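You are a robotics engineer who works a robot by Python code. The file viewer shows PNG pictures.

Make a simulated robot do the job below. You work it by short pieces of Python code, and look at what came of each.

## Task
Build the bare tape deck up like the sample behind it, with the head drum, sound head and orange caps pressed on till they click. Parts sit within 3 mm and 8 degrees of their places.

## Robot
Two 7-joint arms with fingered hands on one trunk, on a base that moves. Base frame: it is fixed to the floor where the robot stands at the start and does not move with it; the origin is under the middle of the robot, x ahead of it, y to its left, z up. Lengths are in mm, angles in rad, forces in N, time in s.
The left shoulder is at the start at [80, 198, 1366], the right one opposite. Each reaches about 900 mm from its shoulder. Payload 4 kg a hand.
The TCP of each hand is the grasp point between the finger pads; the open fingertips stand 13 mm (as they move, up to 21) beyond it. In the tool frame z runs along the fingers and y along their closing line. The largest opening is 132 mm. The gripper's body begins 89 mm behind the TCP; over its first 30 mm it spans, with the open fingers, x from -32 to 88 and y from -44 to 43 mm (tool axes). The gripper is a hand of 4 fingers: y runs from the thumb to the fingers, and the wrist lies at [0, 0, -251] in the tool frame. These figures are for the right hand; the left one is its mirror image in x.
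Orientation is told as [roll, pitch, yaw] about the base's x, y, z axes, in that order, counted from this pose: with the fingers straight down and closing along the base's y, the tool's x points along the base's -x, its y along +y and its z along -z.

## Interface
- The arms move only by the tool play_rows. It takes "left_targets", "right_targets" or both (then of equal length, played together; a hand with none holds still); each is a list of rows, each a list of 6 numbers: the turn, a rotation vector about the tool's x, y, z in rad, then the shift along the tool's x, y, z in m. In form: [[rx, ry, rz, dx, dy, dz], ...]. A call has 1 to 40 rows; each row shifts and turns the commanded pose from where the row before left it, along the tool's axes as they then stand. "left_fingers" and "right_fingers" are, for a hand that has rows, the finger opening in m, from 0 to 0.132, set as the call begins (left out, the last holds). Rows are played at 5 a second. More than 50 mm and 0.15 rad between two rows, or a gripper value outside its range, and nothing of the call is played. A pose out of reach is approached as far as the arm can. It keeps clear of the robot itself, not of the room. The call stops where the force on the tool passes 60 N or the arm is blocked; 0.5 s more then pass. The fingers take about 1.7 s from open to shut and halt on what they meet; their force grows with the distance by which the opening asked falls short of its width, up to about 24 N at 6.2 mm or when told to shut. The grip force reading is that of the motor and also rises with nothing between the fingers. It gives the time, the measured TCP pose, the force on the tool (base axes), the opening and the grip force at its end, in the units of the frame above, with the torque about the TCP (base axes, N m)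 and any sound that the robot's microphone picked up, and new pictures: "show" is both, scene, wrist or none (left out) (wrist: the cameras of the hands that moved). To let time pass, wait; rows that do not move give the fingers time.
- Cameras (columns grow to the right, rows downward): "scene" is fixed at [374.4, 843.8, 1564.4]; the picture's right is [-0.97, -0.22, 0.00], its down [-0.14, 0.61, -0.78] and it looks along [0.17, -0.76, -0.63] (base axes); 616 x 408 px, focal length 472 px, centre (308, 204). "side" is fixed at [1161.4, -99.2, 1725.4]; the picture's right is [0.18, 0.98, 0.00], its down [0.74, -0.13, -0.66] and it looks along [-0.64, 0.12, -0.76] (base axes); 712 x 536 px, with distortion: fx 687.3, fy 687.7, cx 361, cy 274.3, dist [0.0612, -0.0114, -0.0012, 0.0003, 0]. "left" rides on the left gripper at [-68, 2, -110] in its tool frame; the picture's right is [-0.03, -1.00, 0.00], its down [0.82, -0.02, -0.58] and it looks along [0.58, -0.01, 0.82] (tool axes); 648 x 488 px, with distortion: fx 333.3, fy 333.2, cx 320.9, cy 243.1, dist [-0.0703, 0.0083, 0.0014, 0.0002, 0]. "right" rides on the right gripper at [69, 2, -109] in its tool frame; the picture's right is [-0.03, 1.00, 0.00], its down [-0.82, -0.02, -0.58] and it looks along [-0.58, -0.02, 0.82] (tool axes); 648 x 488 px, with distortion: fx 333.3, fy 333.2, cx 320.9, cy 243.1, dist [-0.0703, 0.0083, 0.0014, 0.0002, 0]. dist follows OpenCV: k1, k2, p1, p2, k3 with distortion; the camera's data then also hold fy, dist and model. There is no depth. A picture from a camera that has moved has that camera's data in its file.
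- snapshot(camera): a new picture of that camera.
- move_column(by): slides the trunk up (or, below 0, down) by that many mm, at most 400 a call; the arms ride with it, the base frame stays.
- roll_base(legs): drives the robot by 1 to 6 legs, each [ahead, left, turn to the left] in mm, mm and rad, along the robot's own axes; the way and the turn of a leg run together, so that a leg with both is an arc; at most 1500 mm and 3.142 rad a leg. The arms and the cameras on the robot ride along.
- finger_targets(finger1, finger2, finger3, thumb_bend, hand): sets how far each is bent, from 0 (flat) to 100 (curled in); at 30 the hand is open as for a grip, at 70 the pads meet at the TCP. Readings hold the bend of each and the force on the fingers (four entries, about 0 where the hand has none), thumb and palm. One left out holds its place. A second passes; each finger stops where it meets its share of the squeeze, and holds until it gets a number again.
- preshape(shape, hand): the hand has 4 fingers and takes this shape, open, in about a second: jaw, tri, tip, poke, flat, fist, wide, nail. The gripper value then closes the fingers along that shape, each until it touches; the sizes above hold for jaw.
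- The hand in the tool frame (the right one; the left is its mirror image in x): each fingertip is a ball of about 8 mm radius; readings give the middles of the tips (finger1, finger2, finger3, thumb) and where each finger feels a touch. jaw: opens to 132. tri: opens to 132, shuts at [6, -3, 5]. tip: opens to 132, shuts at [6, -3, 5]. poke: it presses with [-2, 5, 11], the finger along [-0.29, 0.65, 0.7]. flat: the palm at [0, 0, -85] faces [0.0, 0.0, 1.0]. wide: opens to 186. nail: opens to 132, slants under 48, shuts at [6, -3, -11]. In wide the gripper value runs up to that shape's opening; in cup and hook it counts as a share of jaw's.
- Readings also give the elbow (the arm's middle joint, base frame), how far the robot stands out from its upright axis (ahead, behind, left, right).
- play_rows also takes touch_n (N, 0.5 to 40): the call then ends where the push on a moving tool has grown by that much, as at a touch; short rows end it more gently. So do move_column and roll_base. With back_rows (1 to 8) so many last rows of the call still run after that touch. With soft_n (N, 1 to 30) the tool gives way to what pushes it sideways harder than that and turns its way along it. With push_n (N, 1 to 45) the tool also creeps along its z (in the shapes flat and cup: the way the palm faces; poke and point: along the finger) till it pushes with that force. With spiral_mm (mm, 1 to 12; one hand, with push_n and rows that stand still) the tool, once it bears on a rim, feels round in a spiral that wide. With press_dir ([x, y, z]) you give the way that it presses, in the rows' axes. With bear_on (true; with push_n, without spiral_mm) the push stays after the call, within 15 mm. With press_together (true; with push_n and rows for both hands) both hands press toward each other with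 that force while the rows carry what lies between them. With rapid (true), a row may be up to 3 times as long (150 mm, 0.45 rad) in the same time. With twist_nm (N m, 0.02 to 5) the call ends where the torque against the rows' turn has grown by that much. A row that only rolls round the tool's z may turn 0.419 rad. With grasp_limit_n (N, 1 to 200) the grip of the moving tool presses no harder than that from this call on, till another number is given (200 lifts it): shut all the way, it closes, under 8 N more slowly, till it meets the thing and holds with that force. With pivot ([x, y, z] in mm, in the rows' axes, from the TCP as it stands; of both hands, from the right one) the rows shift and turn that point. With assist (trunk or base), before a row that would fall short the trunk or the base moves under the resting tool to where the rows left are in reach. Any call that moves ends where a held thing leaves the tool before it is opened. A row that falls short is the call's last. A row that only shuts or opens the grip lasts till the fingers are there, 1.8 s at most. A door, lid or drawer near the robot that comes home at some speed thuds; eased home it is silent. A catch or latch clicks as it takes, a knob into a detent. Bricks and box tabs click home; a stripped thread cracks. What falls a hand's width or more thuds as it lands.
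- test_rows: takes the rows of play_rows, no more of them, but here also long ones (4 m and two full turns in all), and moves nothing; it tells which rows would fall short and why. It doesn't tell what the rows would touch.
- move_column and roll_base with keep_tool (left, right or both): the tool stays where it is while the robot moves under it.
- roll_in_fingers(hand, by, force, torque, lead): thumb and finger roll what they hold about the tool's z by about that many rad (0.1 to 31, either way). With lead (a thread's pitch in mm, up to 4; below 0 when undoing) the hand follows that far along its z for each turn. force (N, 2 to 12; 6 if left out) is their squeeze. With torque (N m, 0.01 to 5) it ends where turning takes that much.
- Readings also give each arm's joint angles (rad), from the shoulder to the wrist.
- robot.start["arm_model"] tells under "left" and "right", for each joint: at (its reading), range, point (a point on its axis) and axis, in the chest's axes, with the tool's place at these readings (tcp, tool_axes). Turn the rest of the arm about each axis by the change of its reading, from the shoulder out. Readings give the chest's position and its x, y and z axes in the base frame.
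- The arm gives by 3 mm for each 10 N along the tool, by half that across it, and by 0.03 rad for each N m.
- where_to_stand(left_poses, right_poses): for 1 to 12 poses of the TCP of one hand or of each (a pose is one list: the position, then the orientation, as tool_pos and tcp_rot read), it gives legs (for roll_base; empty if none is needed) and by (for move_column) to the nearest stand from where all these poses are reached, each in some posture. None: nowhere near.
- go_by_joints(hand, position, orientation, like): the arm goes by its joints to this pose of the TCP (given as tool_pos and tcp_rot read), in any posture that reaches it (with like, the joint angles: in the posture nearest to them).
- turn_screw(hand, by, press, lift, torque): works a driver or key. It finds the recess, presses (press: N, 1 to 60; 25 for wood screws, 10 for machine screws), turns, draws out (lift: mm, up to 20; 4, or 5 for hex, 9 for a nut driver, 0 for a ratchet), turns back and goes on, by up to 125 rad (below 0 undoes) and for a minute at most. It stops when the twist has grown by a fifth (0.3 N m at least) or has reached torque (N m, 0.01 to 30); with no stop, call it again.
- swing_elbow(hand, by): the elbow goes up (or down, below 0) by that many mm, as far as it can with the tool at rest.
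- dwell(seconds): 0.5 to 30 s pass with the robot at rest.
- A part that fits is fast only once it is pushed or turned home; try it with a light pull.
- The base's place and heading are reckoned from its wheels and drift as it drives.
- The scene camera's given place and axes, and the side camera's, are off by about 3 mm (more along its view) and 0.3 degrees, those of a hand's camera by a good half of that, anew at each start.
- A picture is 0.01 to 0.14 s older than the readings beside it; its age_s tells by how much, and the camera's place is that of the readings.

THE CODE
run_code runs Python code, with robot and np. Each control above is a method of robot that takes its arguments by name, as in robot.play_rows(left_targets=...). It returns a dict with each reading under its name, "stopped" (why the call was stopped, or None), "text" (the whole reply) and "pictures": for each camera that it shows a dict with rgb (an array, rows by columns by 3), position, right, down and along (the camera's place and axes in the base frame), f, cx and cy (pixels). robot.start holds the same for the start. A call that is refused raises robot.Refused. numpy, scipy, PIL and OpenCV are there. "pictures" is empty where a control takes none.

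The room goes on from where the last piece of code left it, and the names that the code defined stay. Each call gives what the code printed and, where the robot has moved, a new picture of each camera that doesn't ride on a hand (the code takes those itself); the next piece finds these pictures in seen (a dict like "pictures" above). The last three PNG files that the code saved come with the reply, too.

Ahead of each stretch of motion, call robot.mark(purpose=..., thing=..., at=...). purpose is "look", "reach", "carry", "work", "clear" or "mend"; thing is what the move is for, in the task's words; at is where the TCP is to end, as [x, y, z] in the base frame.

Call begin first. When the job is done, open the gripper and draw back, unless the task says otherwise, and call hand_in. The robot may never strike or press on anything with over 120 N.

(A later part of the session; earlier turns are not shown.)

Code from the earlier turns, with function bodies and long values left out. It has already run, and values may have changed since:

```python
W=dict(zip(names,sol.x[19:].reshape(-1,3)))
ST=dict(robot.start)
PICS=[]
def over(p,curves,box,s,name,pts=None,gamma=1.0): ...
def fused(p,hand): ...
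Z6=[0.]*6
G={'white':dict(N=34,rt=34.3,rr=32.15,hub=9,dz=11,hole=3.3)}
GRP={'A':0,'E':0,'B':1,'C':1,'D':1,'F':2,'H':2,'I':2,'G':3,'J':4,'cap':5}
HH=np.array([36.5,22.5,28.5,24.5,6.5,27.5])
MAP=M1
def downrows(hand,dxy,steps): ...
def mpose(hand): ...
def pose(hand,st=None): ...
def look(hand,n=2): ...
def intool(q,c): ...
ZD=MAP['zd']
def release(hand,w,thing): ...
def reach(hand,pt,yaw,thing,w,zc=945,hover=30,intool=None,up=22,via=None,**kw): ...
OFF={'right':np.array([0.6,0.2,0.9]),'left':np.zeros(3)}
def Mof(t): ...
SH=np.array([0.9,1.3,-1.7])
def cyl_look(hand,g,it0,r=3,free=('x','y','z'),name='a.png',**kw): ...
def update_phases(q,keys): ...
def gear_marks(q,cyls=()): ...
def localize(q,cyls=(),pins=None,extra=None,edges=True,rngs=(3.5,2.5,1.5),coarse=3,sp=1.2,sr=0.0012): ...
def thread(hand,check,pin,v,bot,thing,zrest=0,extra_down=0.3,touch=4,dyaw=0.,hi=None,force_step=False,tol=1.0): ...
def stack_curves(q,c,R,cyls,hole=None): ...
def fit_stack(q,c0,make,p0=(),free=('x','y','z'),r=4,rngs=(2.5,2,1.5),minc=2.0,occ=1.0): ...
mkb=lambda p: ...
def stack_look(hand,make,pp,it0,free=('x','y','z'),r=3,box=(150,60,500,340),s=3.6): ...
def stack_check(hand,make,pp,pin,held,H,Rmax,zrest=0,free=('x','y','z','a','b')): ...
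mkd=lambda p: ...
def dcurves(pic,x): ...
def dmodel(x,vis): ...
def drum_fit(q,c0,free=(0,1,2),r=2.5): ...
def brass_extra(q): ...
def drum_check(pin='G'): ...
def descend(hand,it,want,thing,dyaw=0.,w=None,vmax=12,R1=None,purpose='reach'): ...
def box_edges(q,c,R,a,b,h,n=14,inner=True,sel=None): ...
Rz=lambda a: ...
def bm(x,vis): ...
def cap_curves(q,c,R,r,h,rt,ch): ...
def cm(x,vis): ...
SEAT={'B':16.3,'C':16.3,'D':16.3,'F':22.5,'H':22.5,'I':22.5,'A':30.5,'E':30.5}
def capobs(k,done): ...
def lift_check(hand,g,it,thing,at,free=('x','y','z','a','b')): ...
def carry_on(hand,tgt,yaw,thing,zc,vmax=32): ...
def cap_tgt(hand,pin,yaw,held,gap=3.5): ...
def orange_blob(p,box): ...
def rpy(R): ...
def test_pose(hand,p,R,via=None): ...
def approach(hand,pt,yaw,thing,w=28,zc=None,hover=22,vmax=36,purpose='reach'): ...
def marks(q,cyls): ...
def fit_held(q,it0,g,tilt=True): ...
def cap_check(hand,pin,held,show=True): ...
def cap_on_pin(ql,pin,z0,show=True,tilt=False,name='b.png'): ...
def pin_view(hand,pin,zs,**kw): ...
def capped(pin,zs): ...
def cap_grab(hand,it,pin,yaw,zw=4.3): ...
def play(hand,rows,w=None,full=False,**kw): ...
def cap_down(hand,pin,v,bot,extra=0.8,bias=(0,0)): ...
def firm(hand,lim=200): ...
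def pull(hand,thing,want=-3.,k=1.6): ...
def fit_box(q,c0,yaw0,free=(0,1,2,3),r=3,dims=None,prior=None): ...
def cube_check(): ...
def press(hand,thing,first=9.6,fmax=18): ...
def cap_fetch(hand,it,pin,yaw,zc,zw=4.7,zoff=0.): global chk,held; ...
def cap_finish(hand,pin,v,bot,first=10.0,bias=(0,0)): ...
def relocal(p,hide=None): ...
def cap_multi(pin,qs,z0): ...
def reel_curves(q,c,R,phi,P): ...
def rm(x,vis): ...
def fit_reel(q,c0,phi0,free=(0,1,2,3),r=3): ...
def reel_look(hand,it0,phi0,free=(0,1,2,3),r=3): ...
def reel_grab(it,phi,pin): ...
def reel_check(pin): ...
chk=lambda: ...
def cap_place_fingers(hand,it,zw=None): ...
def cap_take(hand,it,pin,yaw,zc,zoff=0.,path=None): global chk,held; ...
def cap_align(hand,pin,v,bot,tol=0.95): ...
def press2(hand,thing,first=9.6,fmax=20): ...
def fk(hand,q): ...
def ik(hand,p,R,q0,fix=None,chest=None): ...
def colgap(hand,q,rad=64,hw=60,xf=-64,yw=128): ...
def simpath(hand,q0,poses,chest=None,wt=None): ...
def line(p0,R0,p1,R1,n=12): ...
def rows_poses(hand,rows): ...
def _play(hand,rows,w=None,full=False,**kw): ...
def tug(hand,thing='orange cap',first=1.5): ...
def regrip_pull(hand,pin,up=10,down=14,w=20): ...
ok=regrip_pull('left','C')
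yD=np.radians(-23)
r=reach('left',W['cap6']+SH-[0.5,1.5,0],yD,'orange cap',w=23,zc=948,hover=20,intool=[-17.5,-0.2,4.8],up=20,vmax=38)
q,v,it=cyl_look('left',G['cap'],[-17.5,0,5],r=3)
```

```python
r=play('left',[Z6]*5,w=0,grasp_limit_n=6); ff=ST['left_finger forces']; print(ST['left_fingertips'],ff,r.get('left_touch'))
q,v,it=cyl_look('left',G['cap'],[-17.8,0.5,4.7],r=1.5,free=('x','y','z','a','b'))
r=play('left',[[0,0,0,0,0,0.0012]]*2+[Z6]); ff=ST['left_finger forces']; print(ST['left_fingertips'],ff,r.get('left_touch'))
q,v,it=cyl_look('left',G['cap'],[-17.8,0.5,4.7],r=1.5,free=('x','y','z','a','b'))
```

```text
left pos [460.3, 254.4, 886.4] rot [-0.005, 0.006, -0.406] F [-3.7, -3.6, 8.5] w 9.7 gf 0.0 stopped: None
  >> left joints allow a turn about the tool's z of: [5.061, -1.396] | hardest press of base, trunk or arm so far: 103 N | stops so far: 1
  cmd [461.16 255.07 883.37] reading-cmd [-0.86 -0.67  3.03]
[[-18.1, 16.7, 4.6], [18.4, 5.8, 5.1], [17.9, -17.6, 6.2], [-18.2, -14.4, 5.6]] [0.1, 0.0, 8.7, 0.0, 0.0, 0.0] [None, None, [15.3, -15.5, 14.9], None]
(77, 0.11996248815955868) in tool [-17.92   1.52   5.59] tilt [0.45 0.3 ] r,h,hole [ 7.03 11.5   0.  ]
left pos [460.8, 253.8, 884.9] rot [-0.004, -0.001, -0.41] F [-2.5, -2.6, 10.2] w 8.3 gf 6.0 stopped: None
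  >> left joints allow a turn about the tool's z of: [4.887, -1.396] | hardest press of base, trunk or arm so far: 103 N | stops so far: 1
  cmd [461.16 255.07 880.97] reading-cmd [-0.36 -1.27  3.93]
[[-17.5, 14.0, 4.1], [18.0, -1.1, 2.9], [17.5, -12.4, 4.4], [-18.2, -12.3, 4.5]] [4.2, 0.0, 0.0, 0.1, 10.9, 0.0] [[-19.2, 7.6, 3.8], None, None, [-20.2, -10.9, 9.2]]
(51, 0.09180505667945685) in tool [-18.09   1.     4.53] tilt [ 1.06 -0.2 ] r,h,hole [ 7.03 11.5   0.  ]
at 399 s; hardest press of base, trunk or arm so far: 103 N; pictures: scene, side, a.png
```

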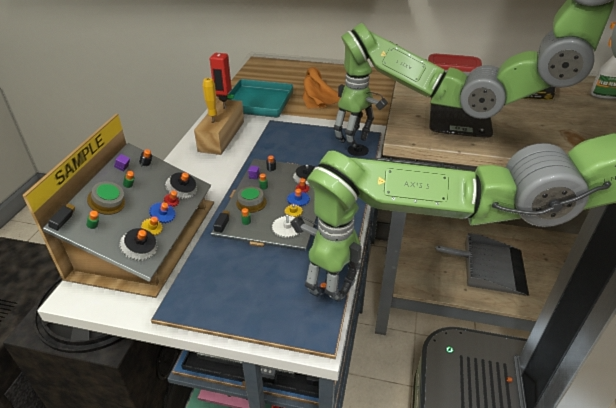

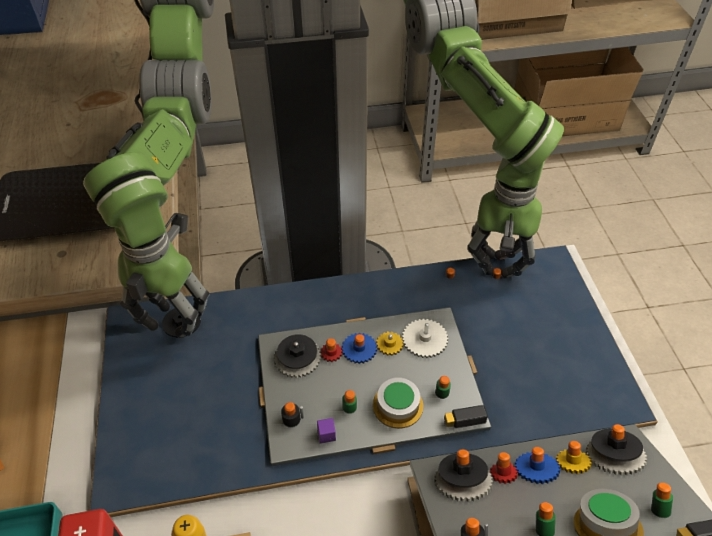

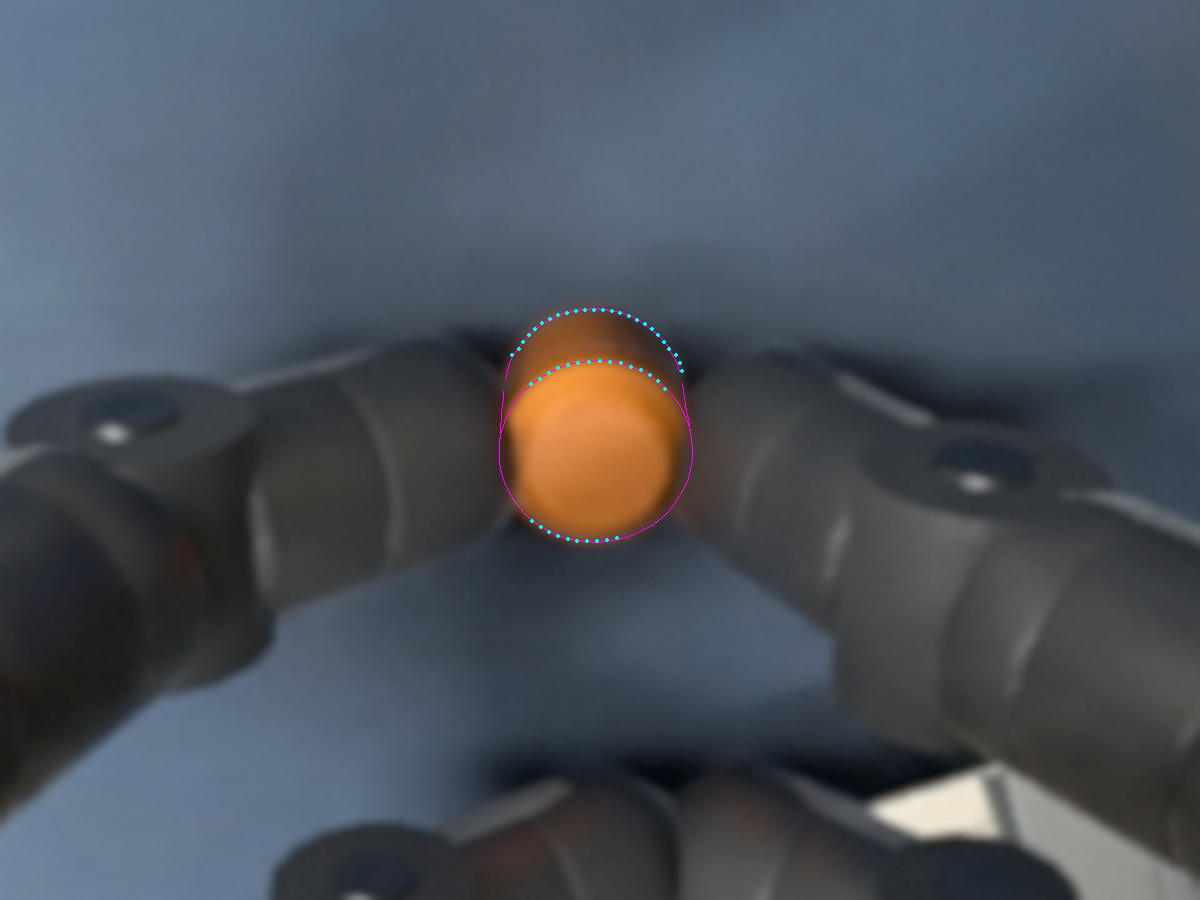

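```python
robot.mark(purpose='carry',thing='orange cap',at=list(cap_tgt('left','D',yD,it)))
r=play('left',[[0,0,0,0,0,-d/1000] for d in (3,3,5,6)]); ff=ST['left_finger forces']; print(ST['left_fingertips'],ff,r.get('left_touch'))
q,v,it=cyl_look('left',G['cap'],it,r=1.5,free=('x','y','z','a','b'))
qq=fused(PICS[-1],'left'); v,cs,pts,st=fit_held(qq,[it[0],it[1],3.6],G['cap']); held=intool(qq,v); print('held',held,v[3:5]*57.3,st)
```

```text
column gap 17
left pos [462.2, 255.1, 897.9] rot [0.003, 0.005, -0.406] F [0.0, 0.4, -0.1] w 7.3 gf 3.0 stopped: None
  >> left joints allow a turn about the tool's z of: [5.061, -1.222] | hardest press of base, trunk or arm so far: 103 N | stops so far: 1
  cmd [461.16 255.07 897.97] reading-cmd [ 1.04  0.03 -0.07]
[[-17.9, 14.7, 4.9], [18.2, 0.9, 3.3], [17.5, -12.4, 4.4], [-18.2, -12.3, 4.5]] [2.1, 0.0, 0.1, 0.0, 2.2, 0.0] [[-19.5, 8.9, 4.8], None, None, [-19.2, -4.9, 5.2]]
(56, 0.12734880261976622) in tool [-18.05   1.9    5.66] tilt [-1.22 -0.03] r,h,hole [ 7.03 11.5   0.  ]
held [-18.91   1.93   3.6 ] [-1.17  0.28] (66, 0.1453557227435423)
at 401 s; hardest press of base, trunk or arm so far: 103 N; pictures: scene, side, a.png
```

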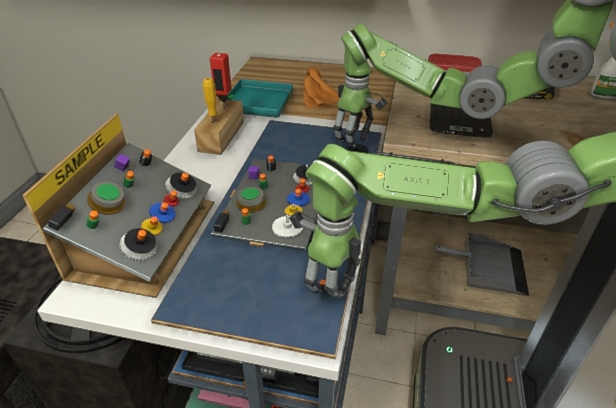

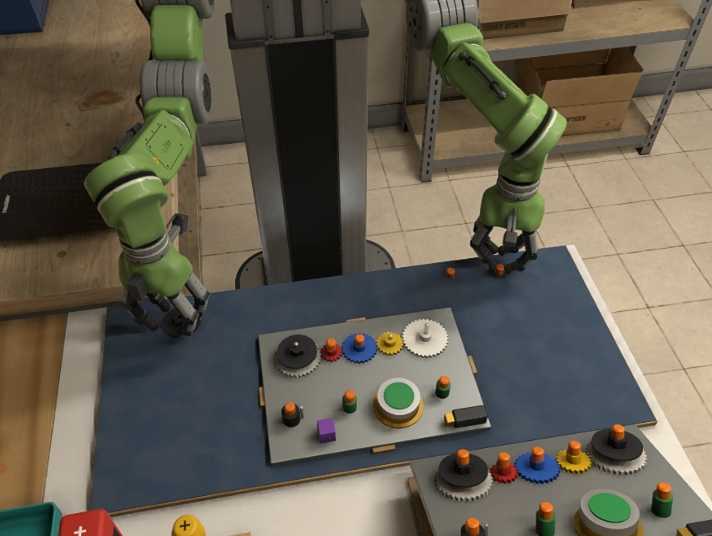

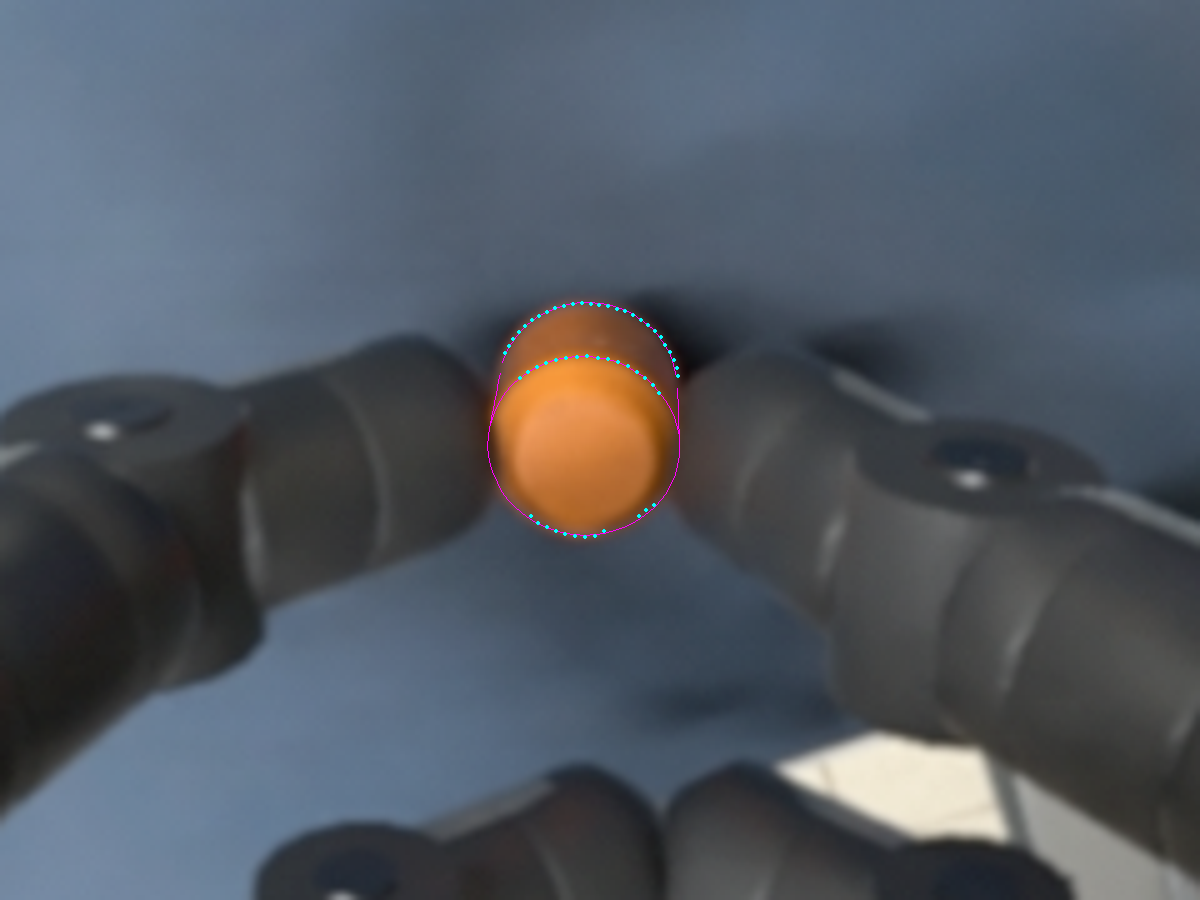

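```python
qq=fused(PICS[-1],'left'); v,cs,pts,st=fit_held(qq,[it[0],it[1],4.6],G['cap']); held=intool(qq,v); print(held)
OFF['left']=np.array([-0.3,1.5,0.3])
r=carry_on('left',cap_tgt('left','D',yD,held,gap=3.0),yD,'orange cap',zc=936,vmax=24)
chk=lambda:cap_check('left','D',held)
print(ST['left_finger forces'],r.get('left_touch'))
if not r['stopped']: ql,v,bot=chk()
```

```text
[-18.48   1.91   4.6 ]
  column gap 17
left pos [571.9, 51.7, 921.4] rot [0.003, 0.005, -0.406] F [-0.5, -0.1, 0.1] w 7.5 gf 2.7 stopped: None
  >> left joints allow a turn about the tool's z of: [5.236, -0.873] | hardest press of base, trunk or arm so far: 103 N | stops so far: 1
  cmd [570.98  51.72 922.53] reading-cmd [ 0.92 -0.02 -1.13]
[2.1, 0.0, 0.0, 0.1, 2.2, 0.1] [[-18.9, 7.8, 5.1], None, None, [-19.4, -6.3, 5.2]]
loc [-0.13  2.06  0.85] [ 1.57 -1.3   0.18] (485, 0.22576754541076843) {'A': [-0.14, 0.04, -0.05], 'B': [0.28, 0.16, 0.24], 'Bc': [0.0, 0.17, -0.0], 'C': [0.12, -0.05, 0.01], 'Cc': [-0.05, 0.06, 0.01], 'D': [0.11, -0.19, 0.43], 'E': [-0.25, 0.08, -0.42]}
cap [588.06  47.3  917.13] tilt deg [-0.24 -0.91] dr -0.17 (61, 0.12136027221894365) in tool [-18.54   1.35   4.6 ] tool-cmd [-0.47  1.64 -0.73]
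pin - bore(bottom) [0.19 0.51] (top) [0.38 0.46] gap to pin top 1.90 to seat 8.20
at 404 s; hardest press of base, trunk or arm so far: 103 N; pictures: scene, side, a.png
```

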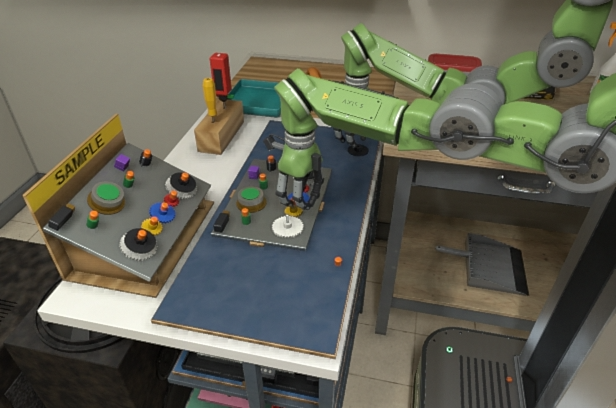

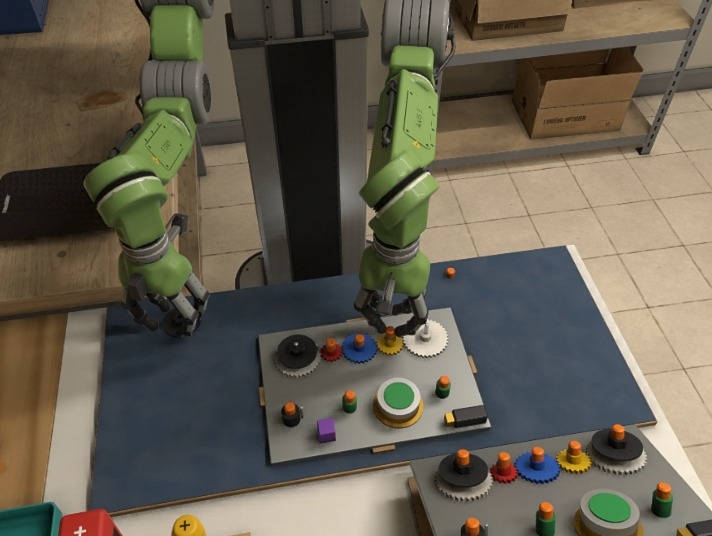

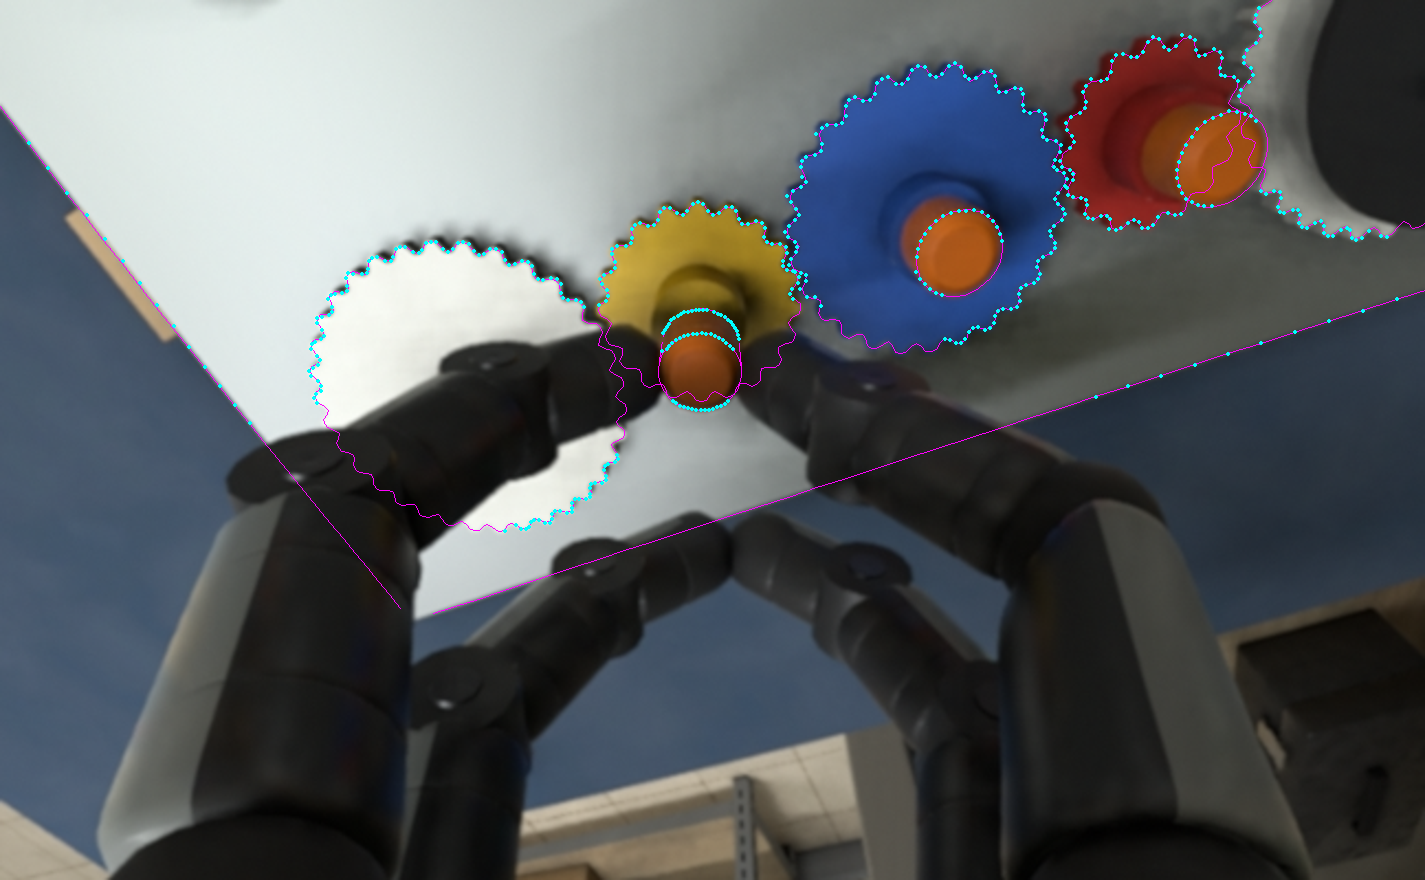

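```python
r=cap_down('left','D',v,bot,extra=0.8)
ql,v,bot=chk(); gap=bot[2]-ZD-HH[GRP['D']]
ok=False
if gap<-3.5 and np.linalg.norm(MAP['xy']['D']-v[:2])<1.3:
    robot.mark(purpose='work',thing='orange cap',at=list(mpose('left')[0]+[0,0,-3]))
    r=firm('left'); ff=ST['left_finger forces']
    if min(ff[0],ff[4])>12:
        ok=press2('left','orange cap',first=9.0+max(0,bot[2]-ZD-SEAT['D']),fmax=16)
print(ok)
ql,x=pin_view('left','D',27.8)
```

```text
left pos [569.2, 53.0, 913.0] rot [0.003, 0.003, -0.406] F [-0.1, 0.7, 1.4] w 7.6 gf 3.3 stopped: None
  >> left joints allow a turn about the tool's z of: [5.236, -0.873] | hardest press of base, trunk or arm so far: 103 N | stops so far: 1
  cmd [571.15  52.07 913.53] reading-cmd [-1.95  0.93 -0.53]
[2.7, 0.0, 0.0, 0.1, 2.3, 0.0] [[-18.9, 8.7, 4.8], None, None, [-18.7, -5.7, 5.3]] None
loc [ 0.89  1.48 -0.32] [ 1.71 -1.13  0.09] (475, 0.2177192493035952) {'A': [-0.15, 0.03, -0.0], 'B': [0.27, 0.16, 0.05], 'Bc': [-0.02, 0.21, -0.0], 'C': [0.12, -0.05, -0.02], 'Cc': [-0.06, 0.07, -0.02], 'D': [0.13, -0.18, -0.06], 'E': [-0.29, 0.04, 0.02]}
cap [587.78  47.59 908.18] tilt deg [-0.72 -0.58] dr -0.09 (62, 0.11728758588628543) in tool [-18.29   1.44   4.6 ] tool-cmd [-0.74  1.4  -0.7 ]
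pin - bore(bottom) [0.55 0.32] (top) [0.66 0.17] gap to pin top -7.05 to seat -0.75
left pos [568.9, 53.0, 912.7] rot [0.003, 0.003, -0.406] F [-0.3, 0.6, 0.5] w 6.5 gf 10.9 stopped: None
  >> left joints allow a turn about the tool's z of: [5.236, -0.873] | hardest press of base, trunk or arm so far: 103 N | stops so far: 1
  cmd [571.15  52.07 913.53] reading-cmd [-2.25  0.93 -0.83]
[8.9, 0.1, 0.0, 0.0, 8.5, 0.0] [[-19.9, 8.4, 4.1], None, None, [-20.2, -6.4, 4.9]] None
left pos [569.0, 53.0, 912.8] rot [0.003, 0.003, -0.406] F [-0.1, -0.2, 1.5] w 6.5 gf 10.2 stopped: None
  >> left joints allow a turn about the tool's z of: [5.236, -0.873] | hardest press of base, trunk or arm so far: 103 N | stops so far: 1
  cmd [571.15  52.07 913.53] reading-cmd [-2.15  0.93 -0.73]
[9.2, 0.0, 0.0, 0.0, 8.7, 0.0] None
False
loc [ 0.87  1.47 -0.25] [ 1.63 -1.06  0.15] (486, 0.22716390782159168) {'A': [-0.14, 0.05, 0.04], 'B': [0.28, 0.15, -0.03], 'Bc': [-0.02, 0.2, 0.01], 'C': [0.12, -0.04, 0.03], 'Cc': [-0.07, 0.07, -0.0], 'D': [0.1, -0.19, 0.03], 'E': [-0.31, 0.04, 0.03]}
tool [570.17  53.49 912.66] tool-cmd [-0.98  1.42 -0.87]
cap shoulder over deck 28.31 bottom 16.81 dxy [-0.2  -0.17] tilt [-0.67  0.12] (58, 0.21762988718399906) in tool [-18.94   1.7    3.76]
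at 408 s; hardest press of base, trunk or arm so far: 103 N; pictures: scene, side, a.png, b.png
```

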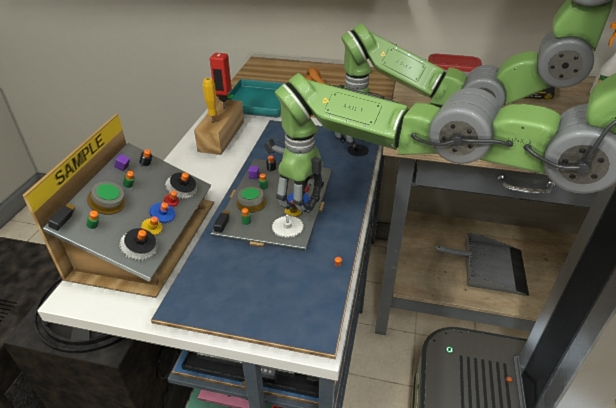

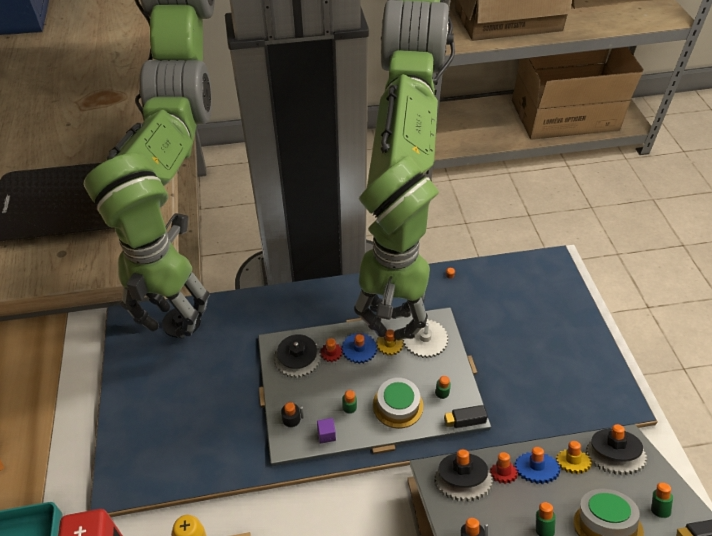

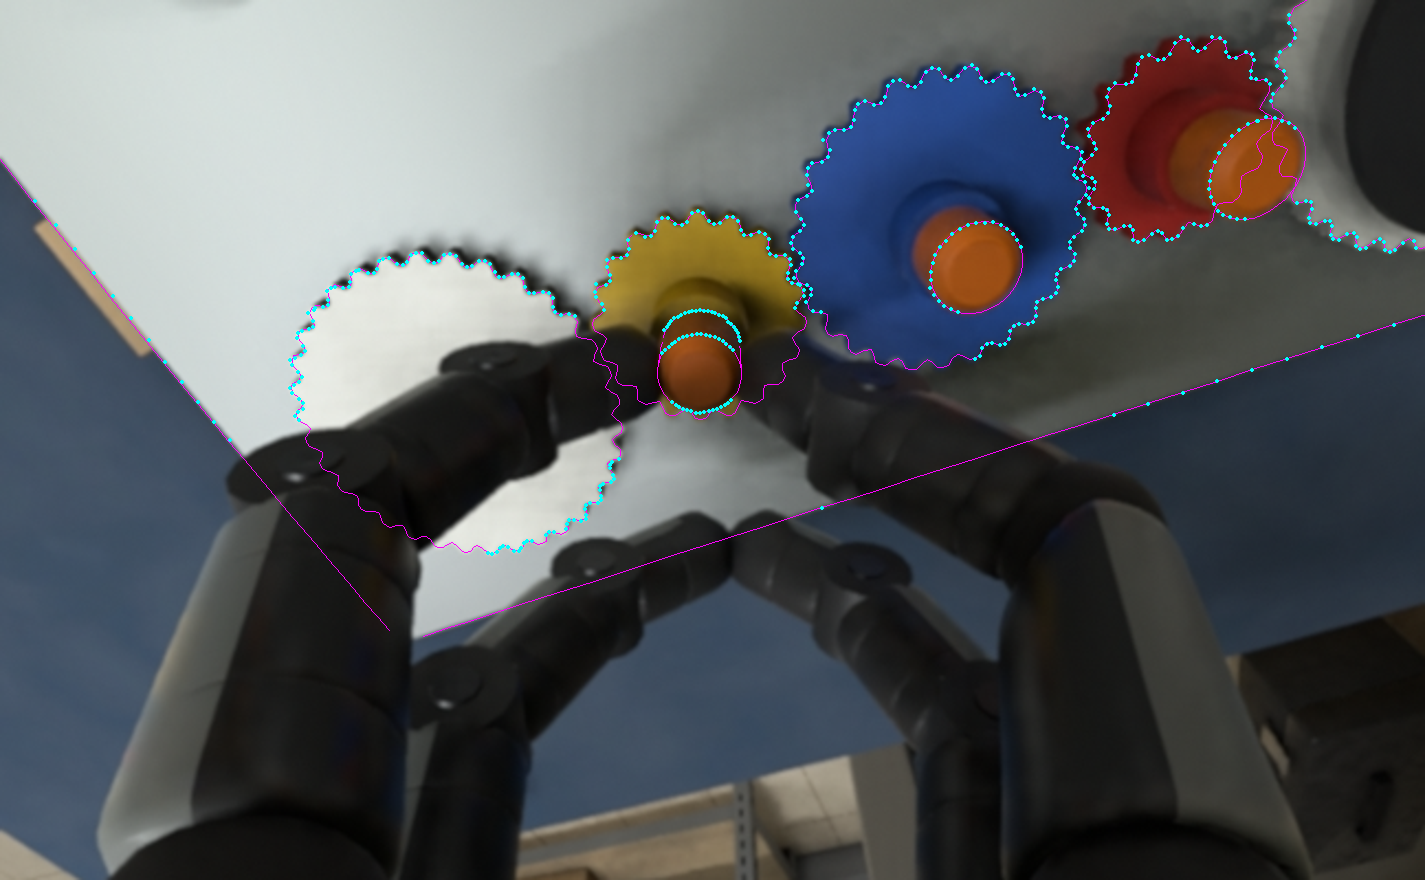

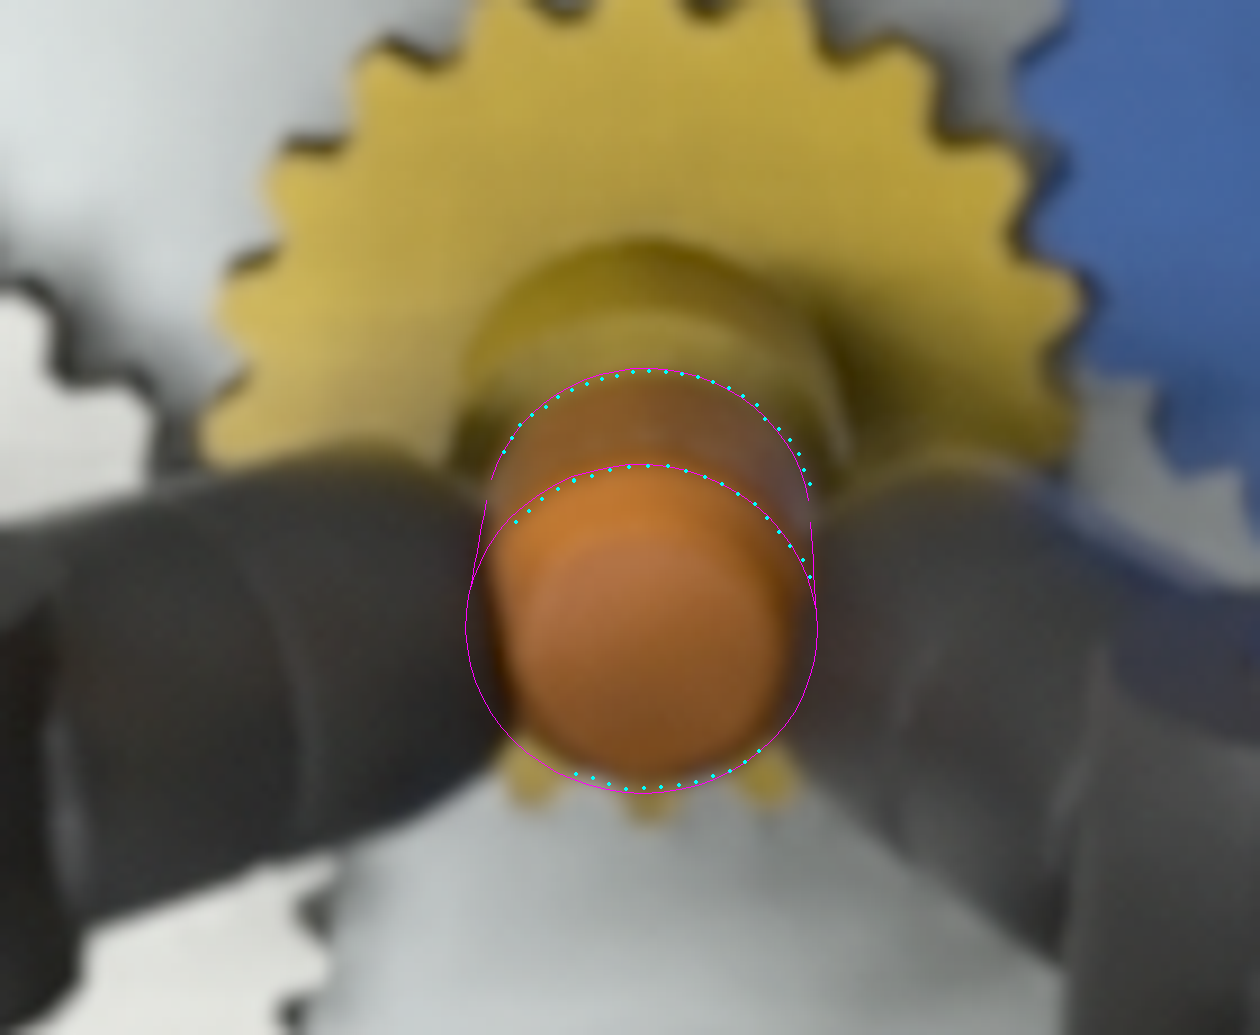

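```python
def top_press(hand,it,w=19,total=13.5):
    sx=1 if hand=='right' else -1; up=21.0-it[2]
    robot.mark(purpose='reach',thing='orange cap',at=list(mpose(hand)[0]+[0,0,up]))
    dx=(it[0]-18*sx)*0.8/1000; dy=it[1]*0.8/1000
    r=play(hand,[Z6,Z6]+[[0,0,0,dx*g,dy*g,-up*f/1000] for f,g in ((0.27,0.2),(0.42,0.4),(0.31,0.4))],w=w,grasp_limit_n=200); print(r.get('heard'))
    q,v,it=cyl_look(hand,G['cap'],[18*sx,0,21.5],r=3,name='b.png')
    if abs(it[0]-17.7*sx)>2 or abs(it[1])>2 or not 17<it[2]<26: print('not centred'); return None
    robot.mark(purpose='work',thing='orange cap',at=list(mpose(hand)[0]+[0,0,-6]))
    tot=total+it[2]-21.9
    rows=[Z6,Z6,[0,0,0,(it[0]-17.6*sx)*0.7/1000,it[1]*0.7/1000,0.0015]]+downrows(hand,[0,0],[(tot-1.5)/6]*6)+[Z6]
    r=play(hand,rows,w=0); print(ST[hand+'_finger forces'],r.get(hand+'_touch'),r.get('heard'),ST[hand+'_fingertips'])
    return 'snap' in str(r.get('heard'))
ok=top_press('left',np.array([-18.6,1.7,4.2])); print(ok)
q=look('left'); over(fused(q,'left'),[],(230,90,410,250),6,'a.png',gamma=0.7)
```

```text
left pos [572.7, 52.7, 931.0] rot [0.003, 0.003, -0.406] F [-0.3, -1.0, 0.9] w 19.3 gf 0.1 stopped: None
  >> left joints allow a turn about the tool's z of: [5.236, -0.873] | hardest press of base, trunk or arm so far: 103 N | stops so far: 1
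  cmd [572.12  53.14 930.33] reading-cmd [ 0.58 -0.44  0.67]
None
(98, 0.18911910133961043) in tool [-17.66  -0.6   22.46] tilt [0. 0.] r,h,hole [ 7.03 11.5   0.  ]
left pos [572.0, 52.5, 924.9] rot [0.003, -0.011, -0.408] F [-3.6, 1.7, 16.8] w 0.0 gf 23.8 stopped: None
  >> left joints allow a turn about the tool's z of: [5.236, -0.873] | heard: snap | hardest press of base, trunk or arm so far: 103 N | stops so far: 1
  cmd [572.    52.74 916.27] reading-cmd [ 0.   -0.24  8.63]
[0.0, 0.0, 0.0, 0.1, 0.1, 0.0] None snap [[-18.2, 6.1, 3.9], [17.8, 4.0, 4.3], [18.3, -6.8, 5.0], [-17.9, -3.0, 3.5]]
True
at 413 s; hardest press of base, trunk or arm so far: 103 N; pictures: scene, side, b.png, a.png
```

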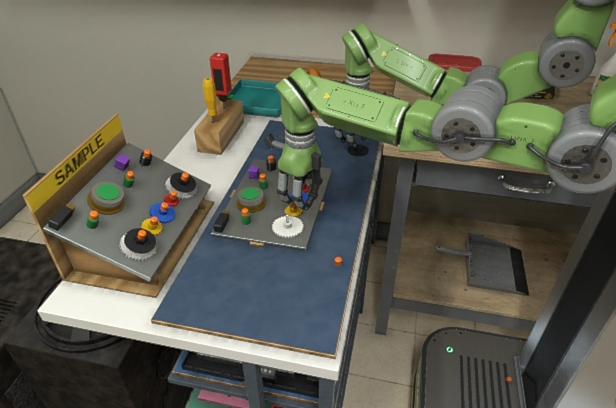

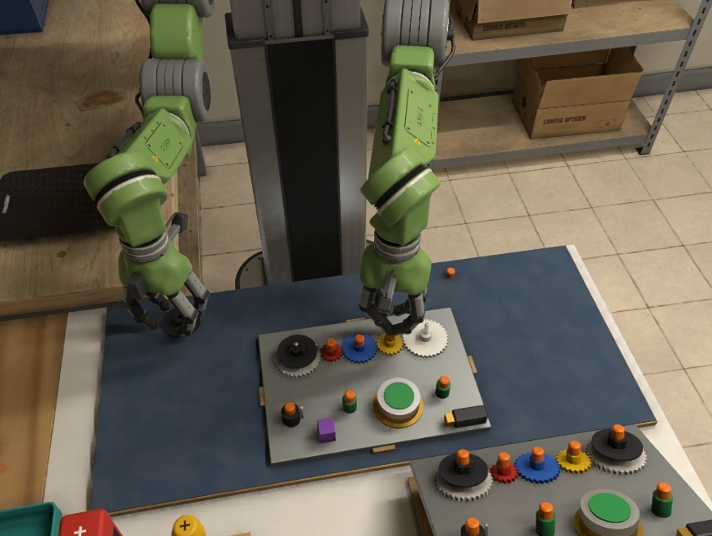

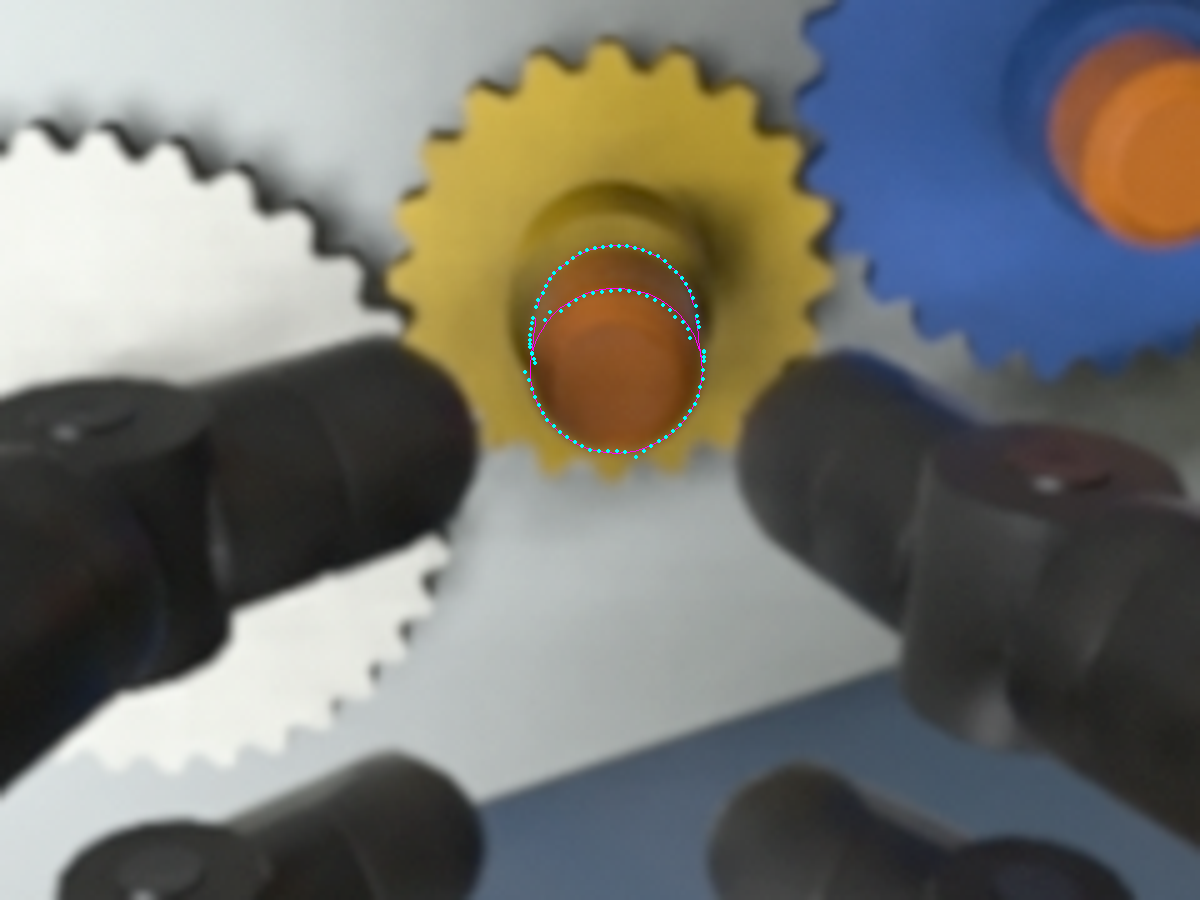

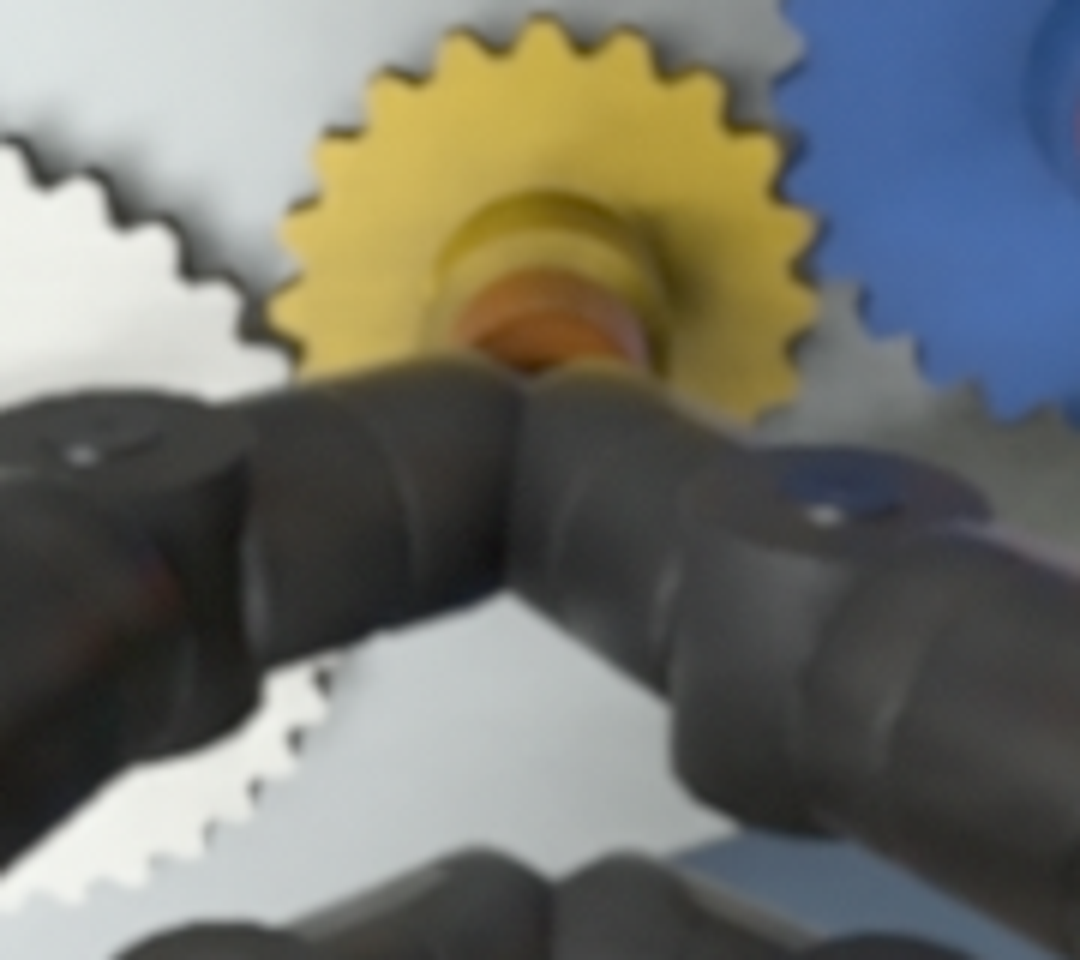

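```python
ok=regrip_pull('left','D',up=10.5,down=14.8); print(ok)
ql,x=pin_view('left','D',27.8,name='a.png')
```

```text
left pos [571.0, 53.0, 925.9] rot [0.002, 0.004, -0.408] F [-0.2, 0.9, 0.4] w 0.0 gf 24.6 stopped: None
  >> left joints allow a turn about the tool's z of: [5.236, -0.873] | hardest press of base, trunk or arm so far: 103 N | stops so far: 1
  cmd [572.    52.74 926.77] reading-cmd [-1.    0.26 -0.87]
left pos [571.6, 54.2, 909.9] rot [0.002, 0.004, -0.408] F [-0.7, -0.8, 0.3] w 20.3 gf 0.0 stopped: None
  >> left joints allow a turn about the tool's z of: [5.236, -0.873] | hardest press of base, trunk or arm so far: 103 N | stops so far: 1
  cmd [572.    52.74 911.97] reading-cmd [-0.4   1.46 -2.07]
[0.0, 0.0, 0.0, 0.1, 0.0, 0.0] None
(101, 0.1850352468521728) in tool [-17.89   0.15   4.58] tilt [0. 0.] r,h,hole [ 7.03 11.5   0.  ]
left pos [571.3, 53.8, 910.2] rot [0.002, 0.007, -0.408] F [-0.8, 1.6, -0.3] w 7.1 gf 9.4 stopped: None
  >> left joints allow a turn about the tool's z of: [5.236, -0.873] | hardest press of base, trunk or arm so far: 103 N | stops so far: 1
  cmd [572.    52.74 911.97] reading-cmd [-0.7   1.06 -1.77]
[9.6, 0.0, 0.0, 0.0, 8.6, 0.0] [[-19.4, 6.3, 3.6], None, None, [-19.3, -7.2, 4.2]] [-0.13, 0.46, -0.15] None
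left pos [570.7, 53.1, 912.1] rot [0.002, 0.008, -0.408] F [-0.8, 2.0, -2.6] w 7.0 gf 9.7 stopped: None
  >> left joints allow a turn about the tool's z of: [5.236, -0.873] | hardest press of base, trunk or arm so far: 103 N | stops so far: 1
  cmd [572.    52.74 913.47] reading-cmd [-1.3   0.36 -1.37]
[9.4, 0.0, 0.0, 0.0, 7.9, 0.1] [-0.73, 1.88, -2.58] None
True
loc [ 0.65  1.45 -0.25] [ 2.19 -1.06  0.81] (462, 0.24103336341517598) {'A': [-0.2, 0.04, -0.09], 'B': [0.24, 0.17, -0.09], 'Bc': [-0.04, 0.2, -0.01], 'C': [0.14, -0.03, -0.09], 'Cc': [-0.04, 0.06, -0.01], 'D': [0.15, -0.18, -0.12], 'E': [-0.22, 0.02, -0.02]}
tool [570.97  54.74 911.27] tool-cmd [-1.03  2.   -2.2 ]
cap shoulder over deck 27.70 bottom 16.20 dxy [-0.1   0.06] tilt [-0.38  0.14] (57, 0.26270497230997847) in tool [-18.71   0.5    2.89]
at 419 s; hardest press of base, trunk or arm so far: 103 N; pictures: scene, side, b.png, a.png
```

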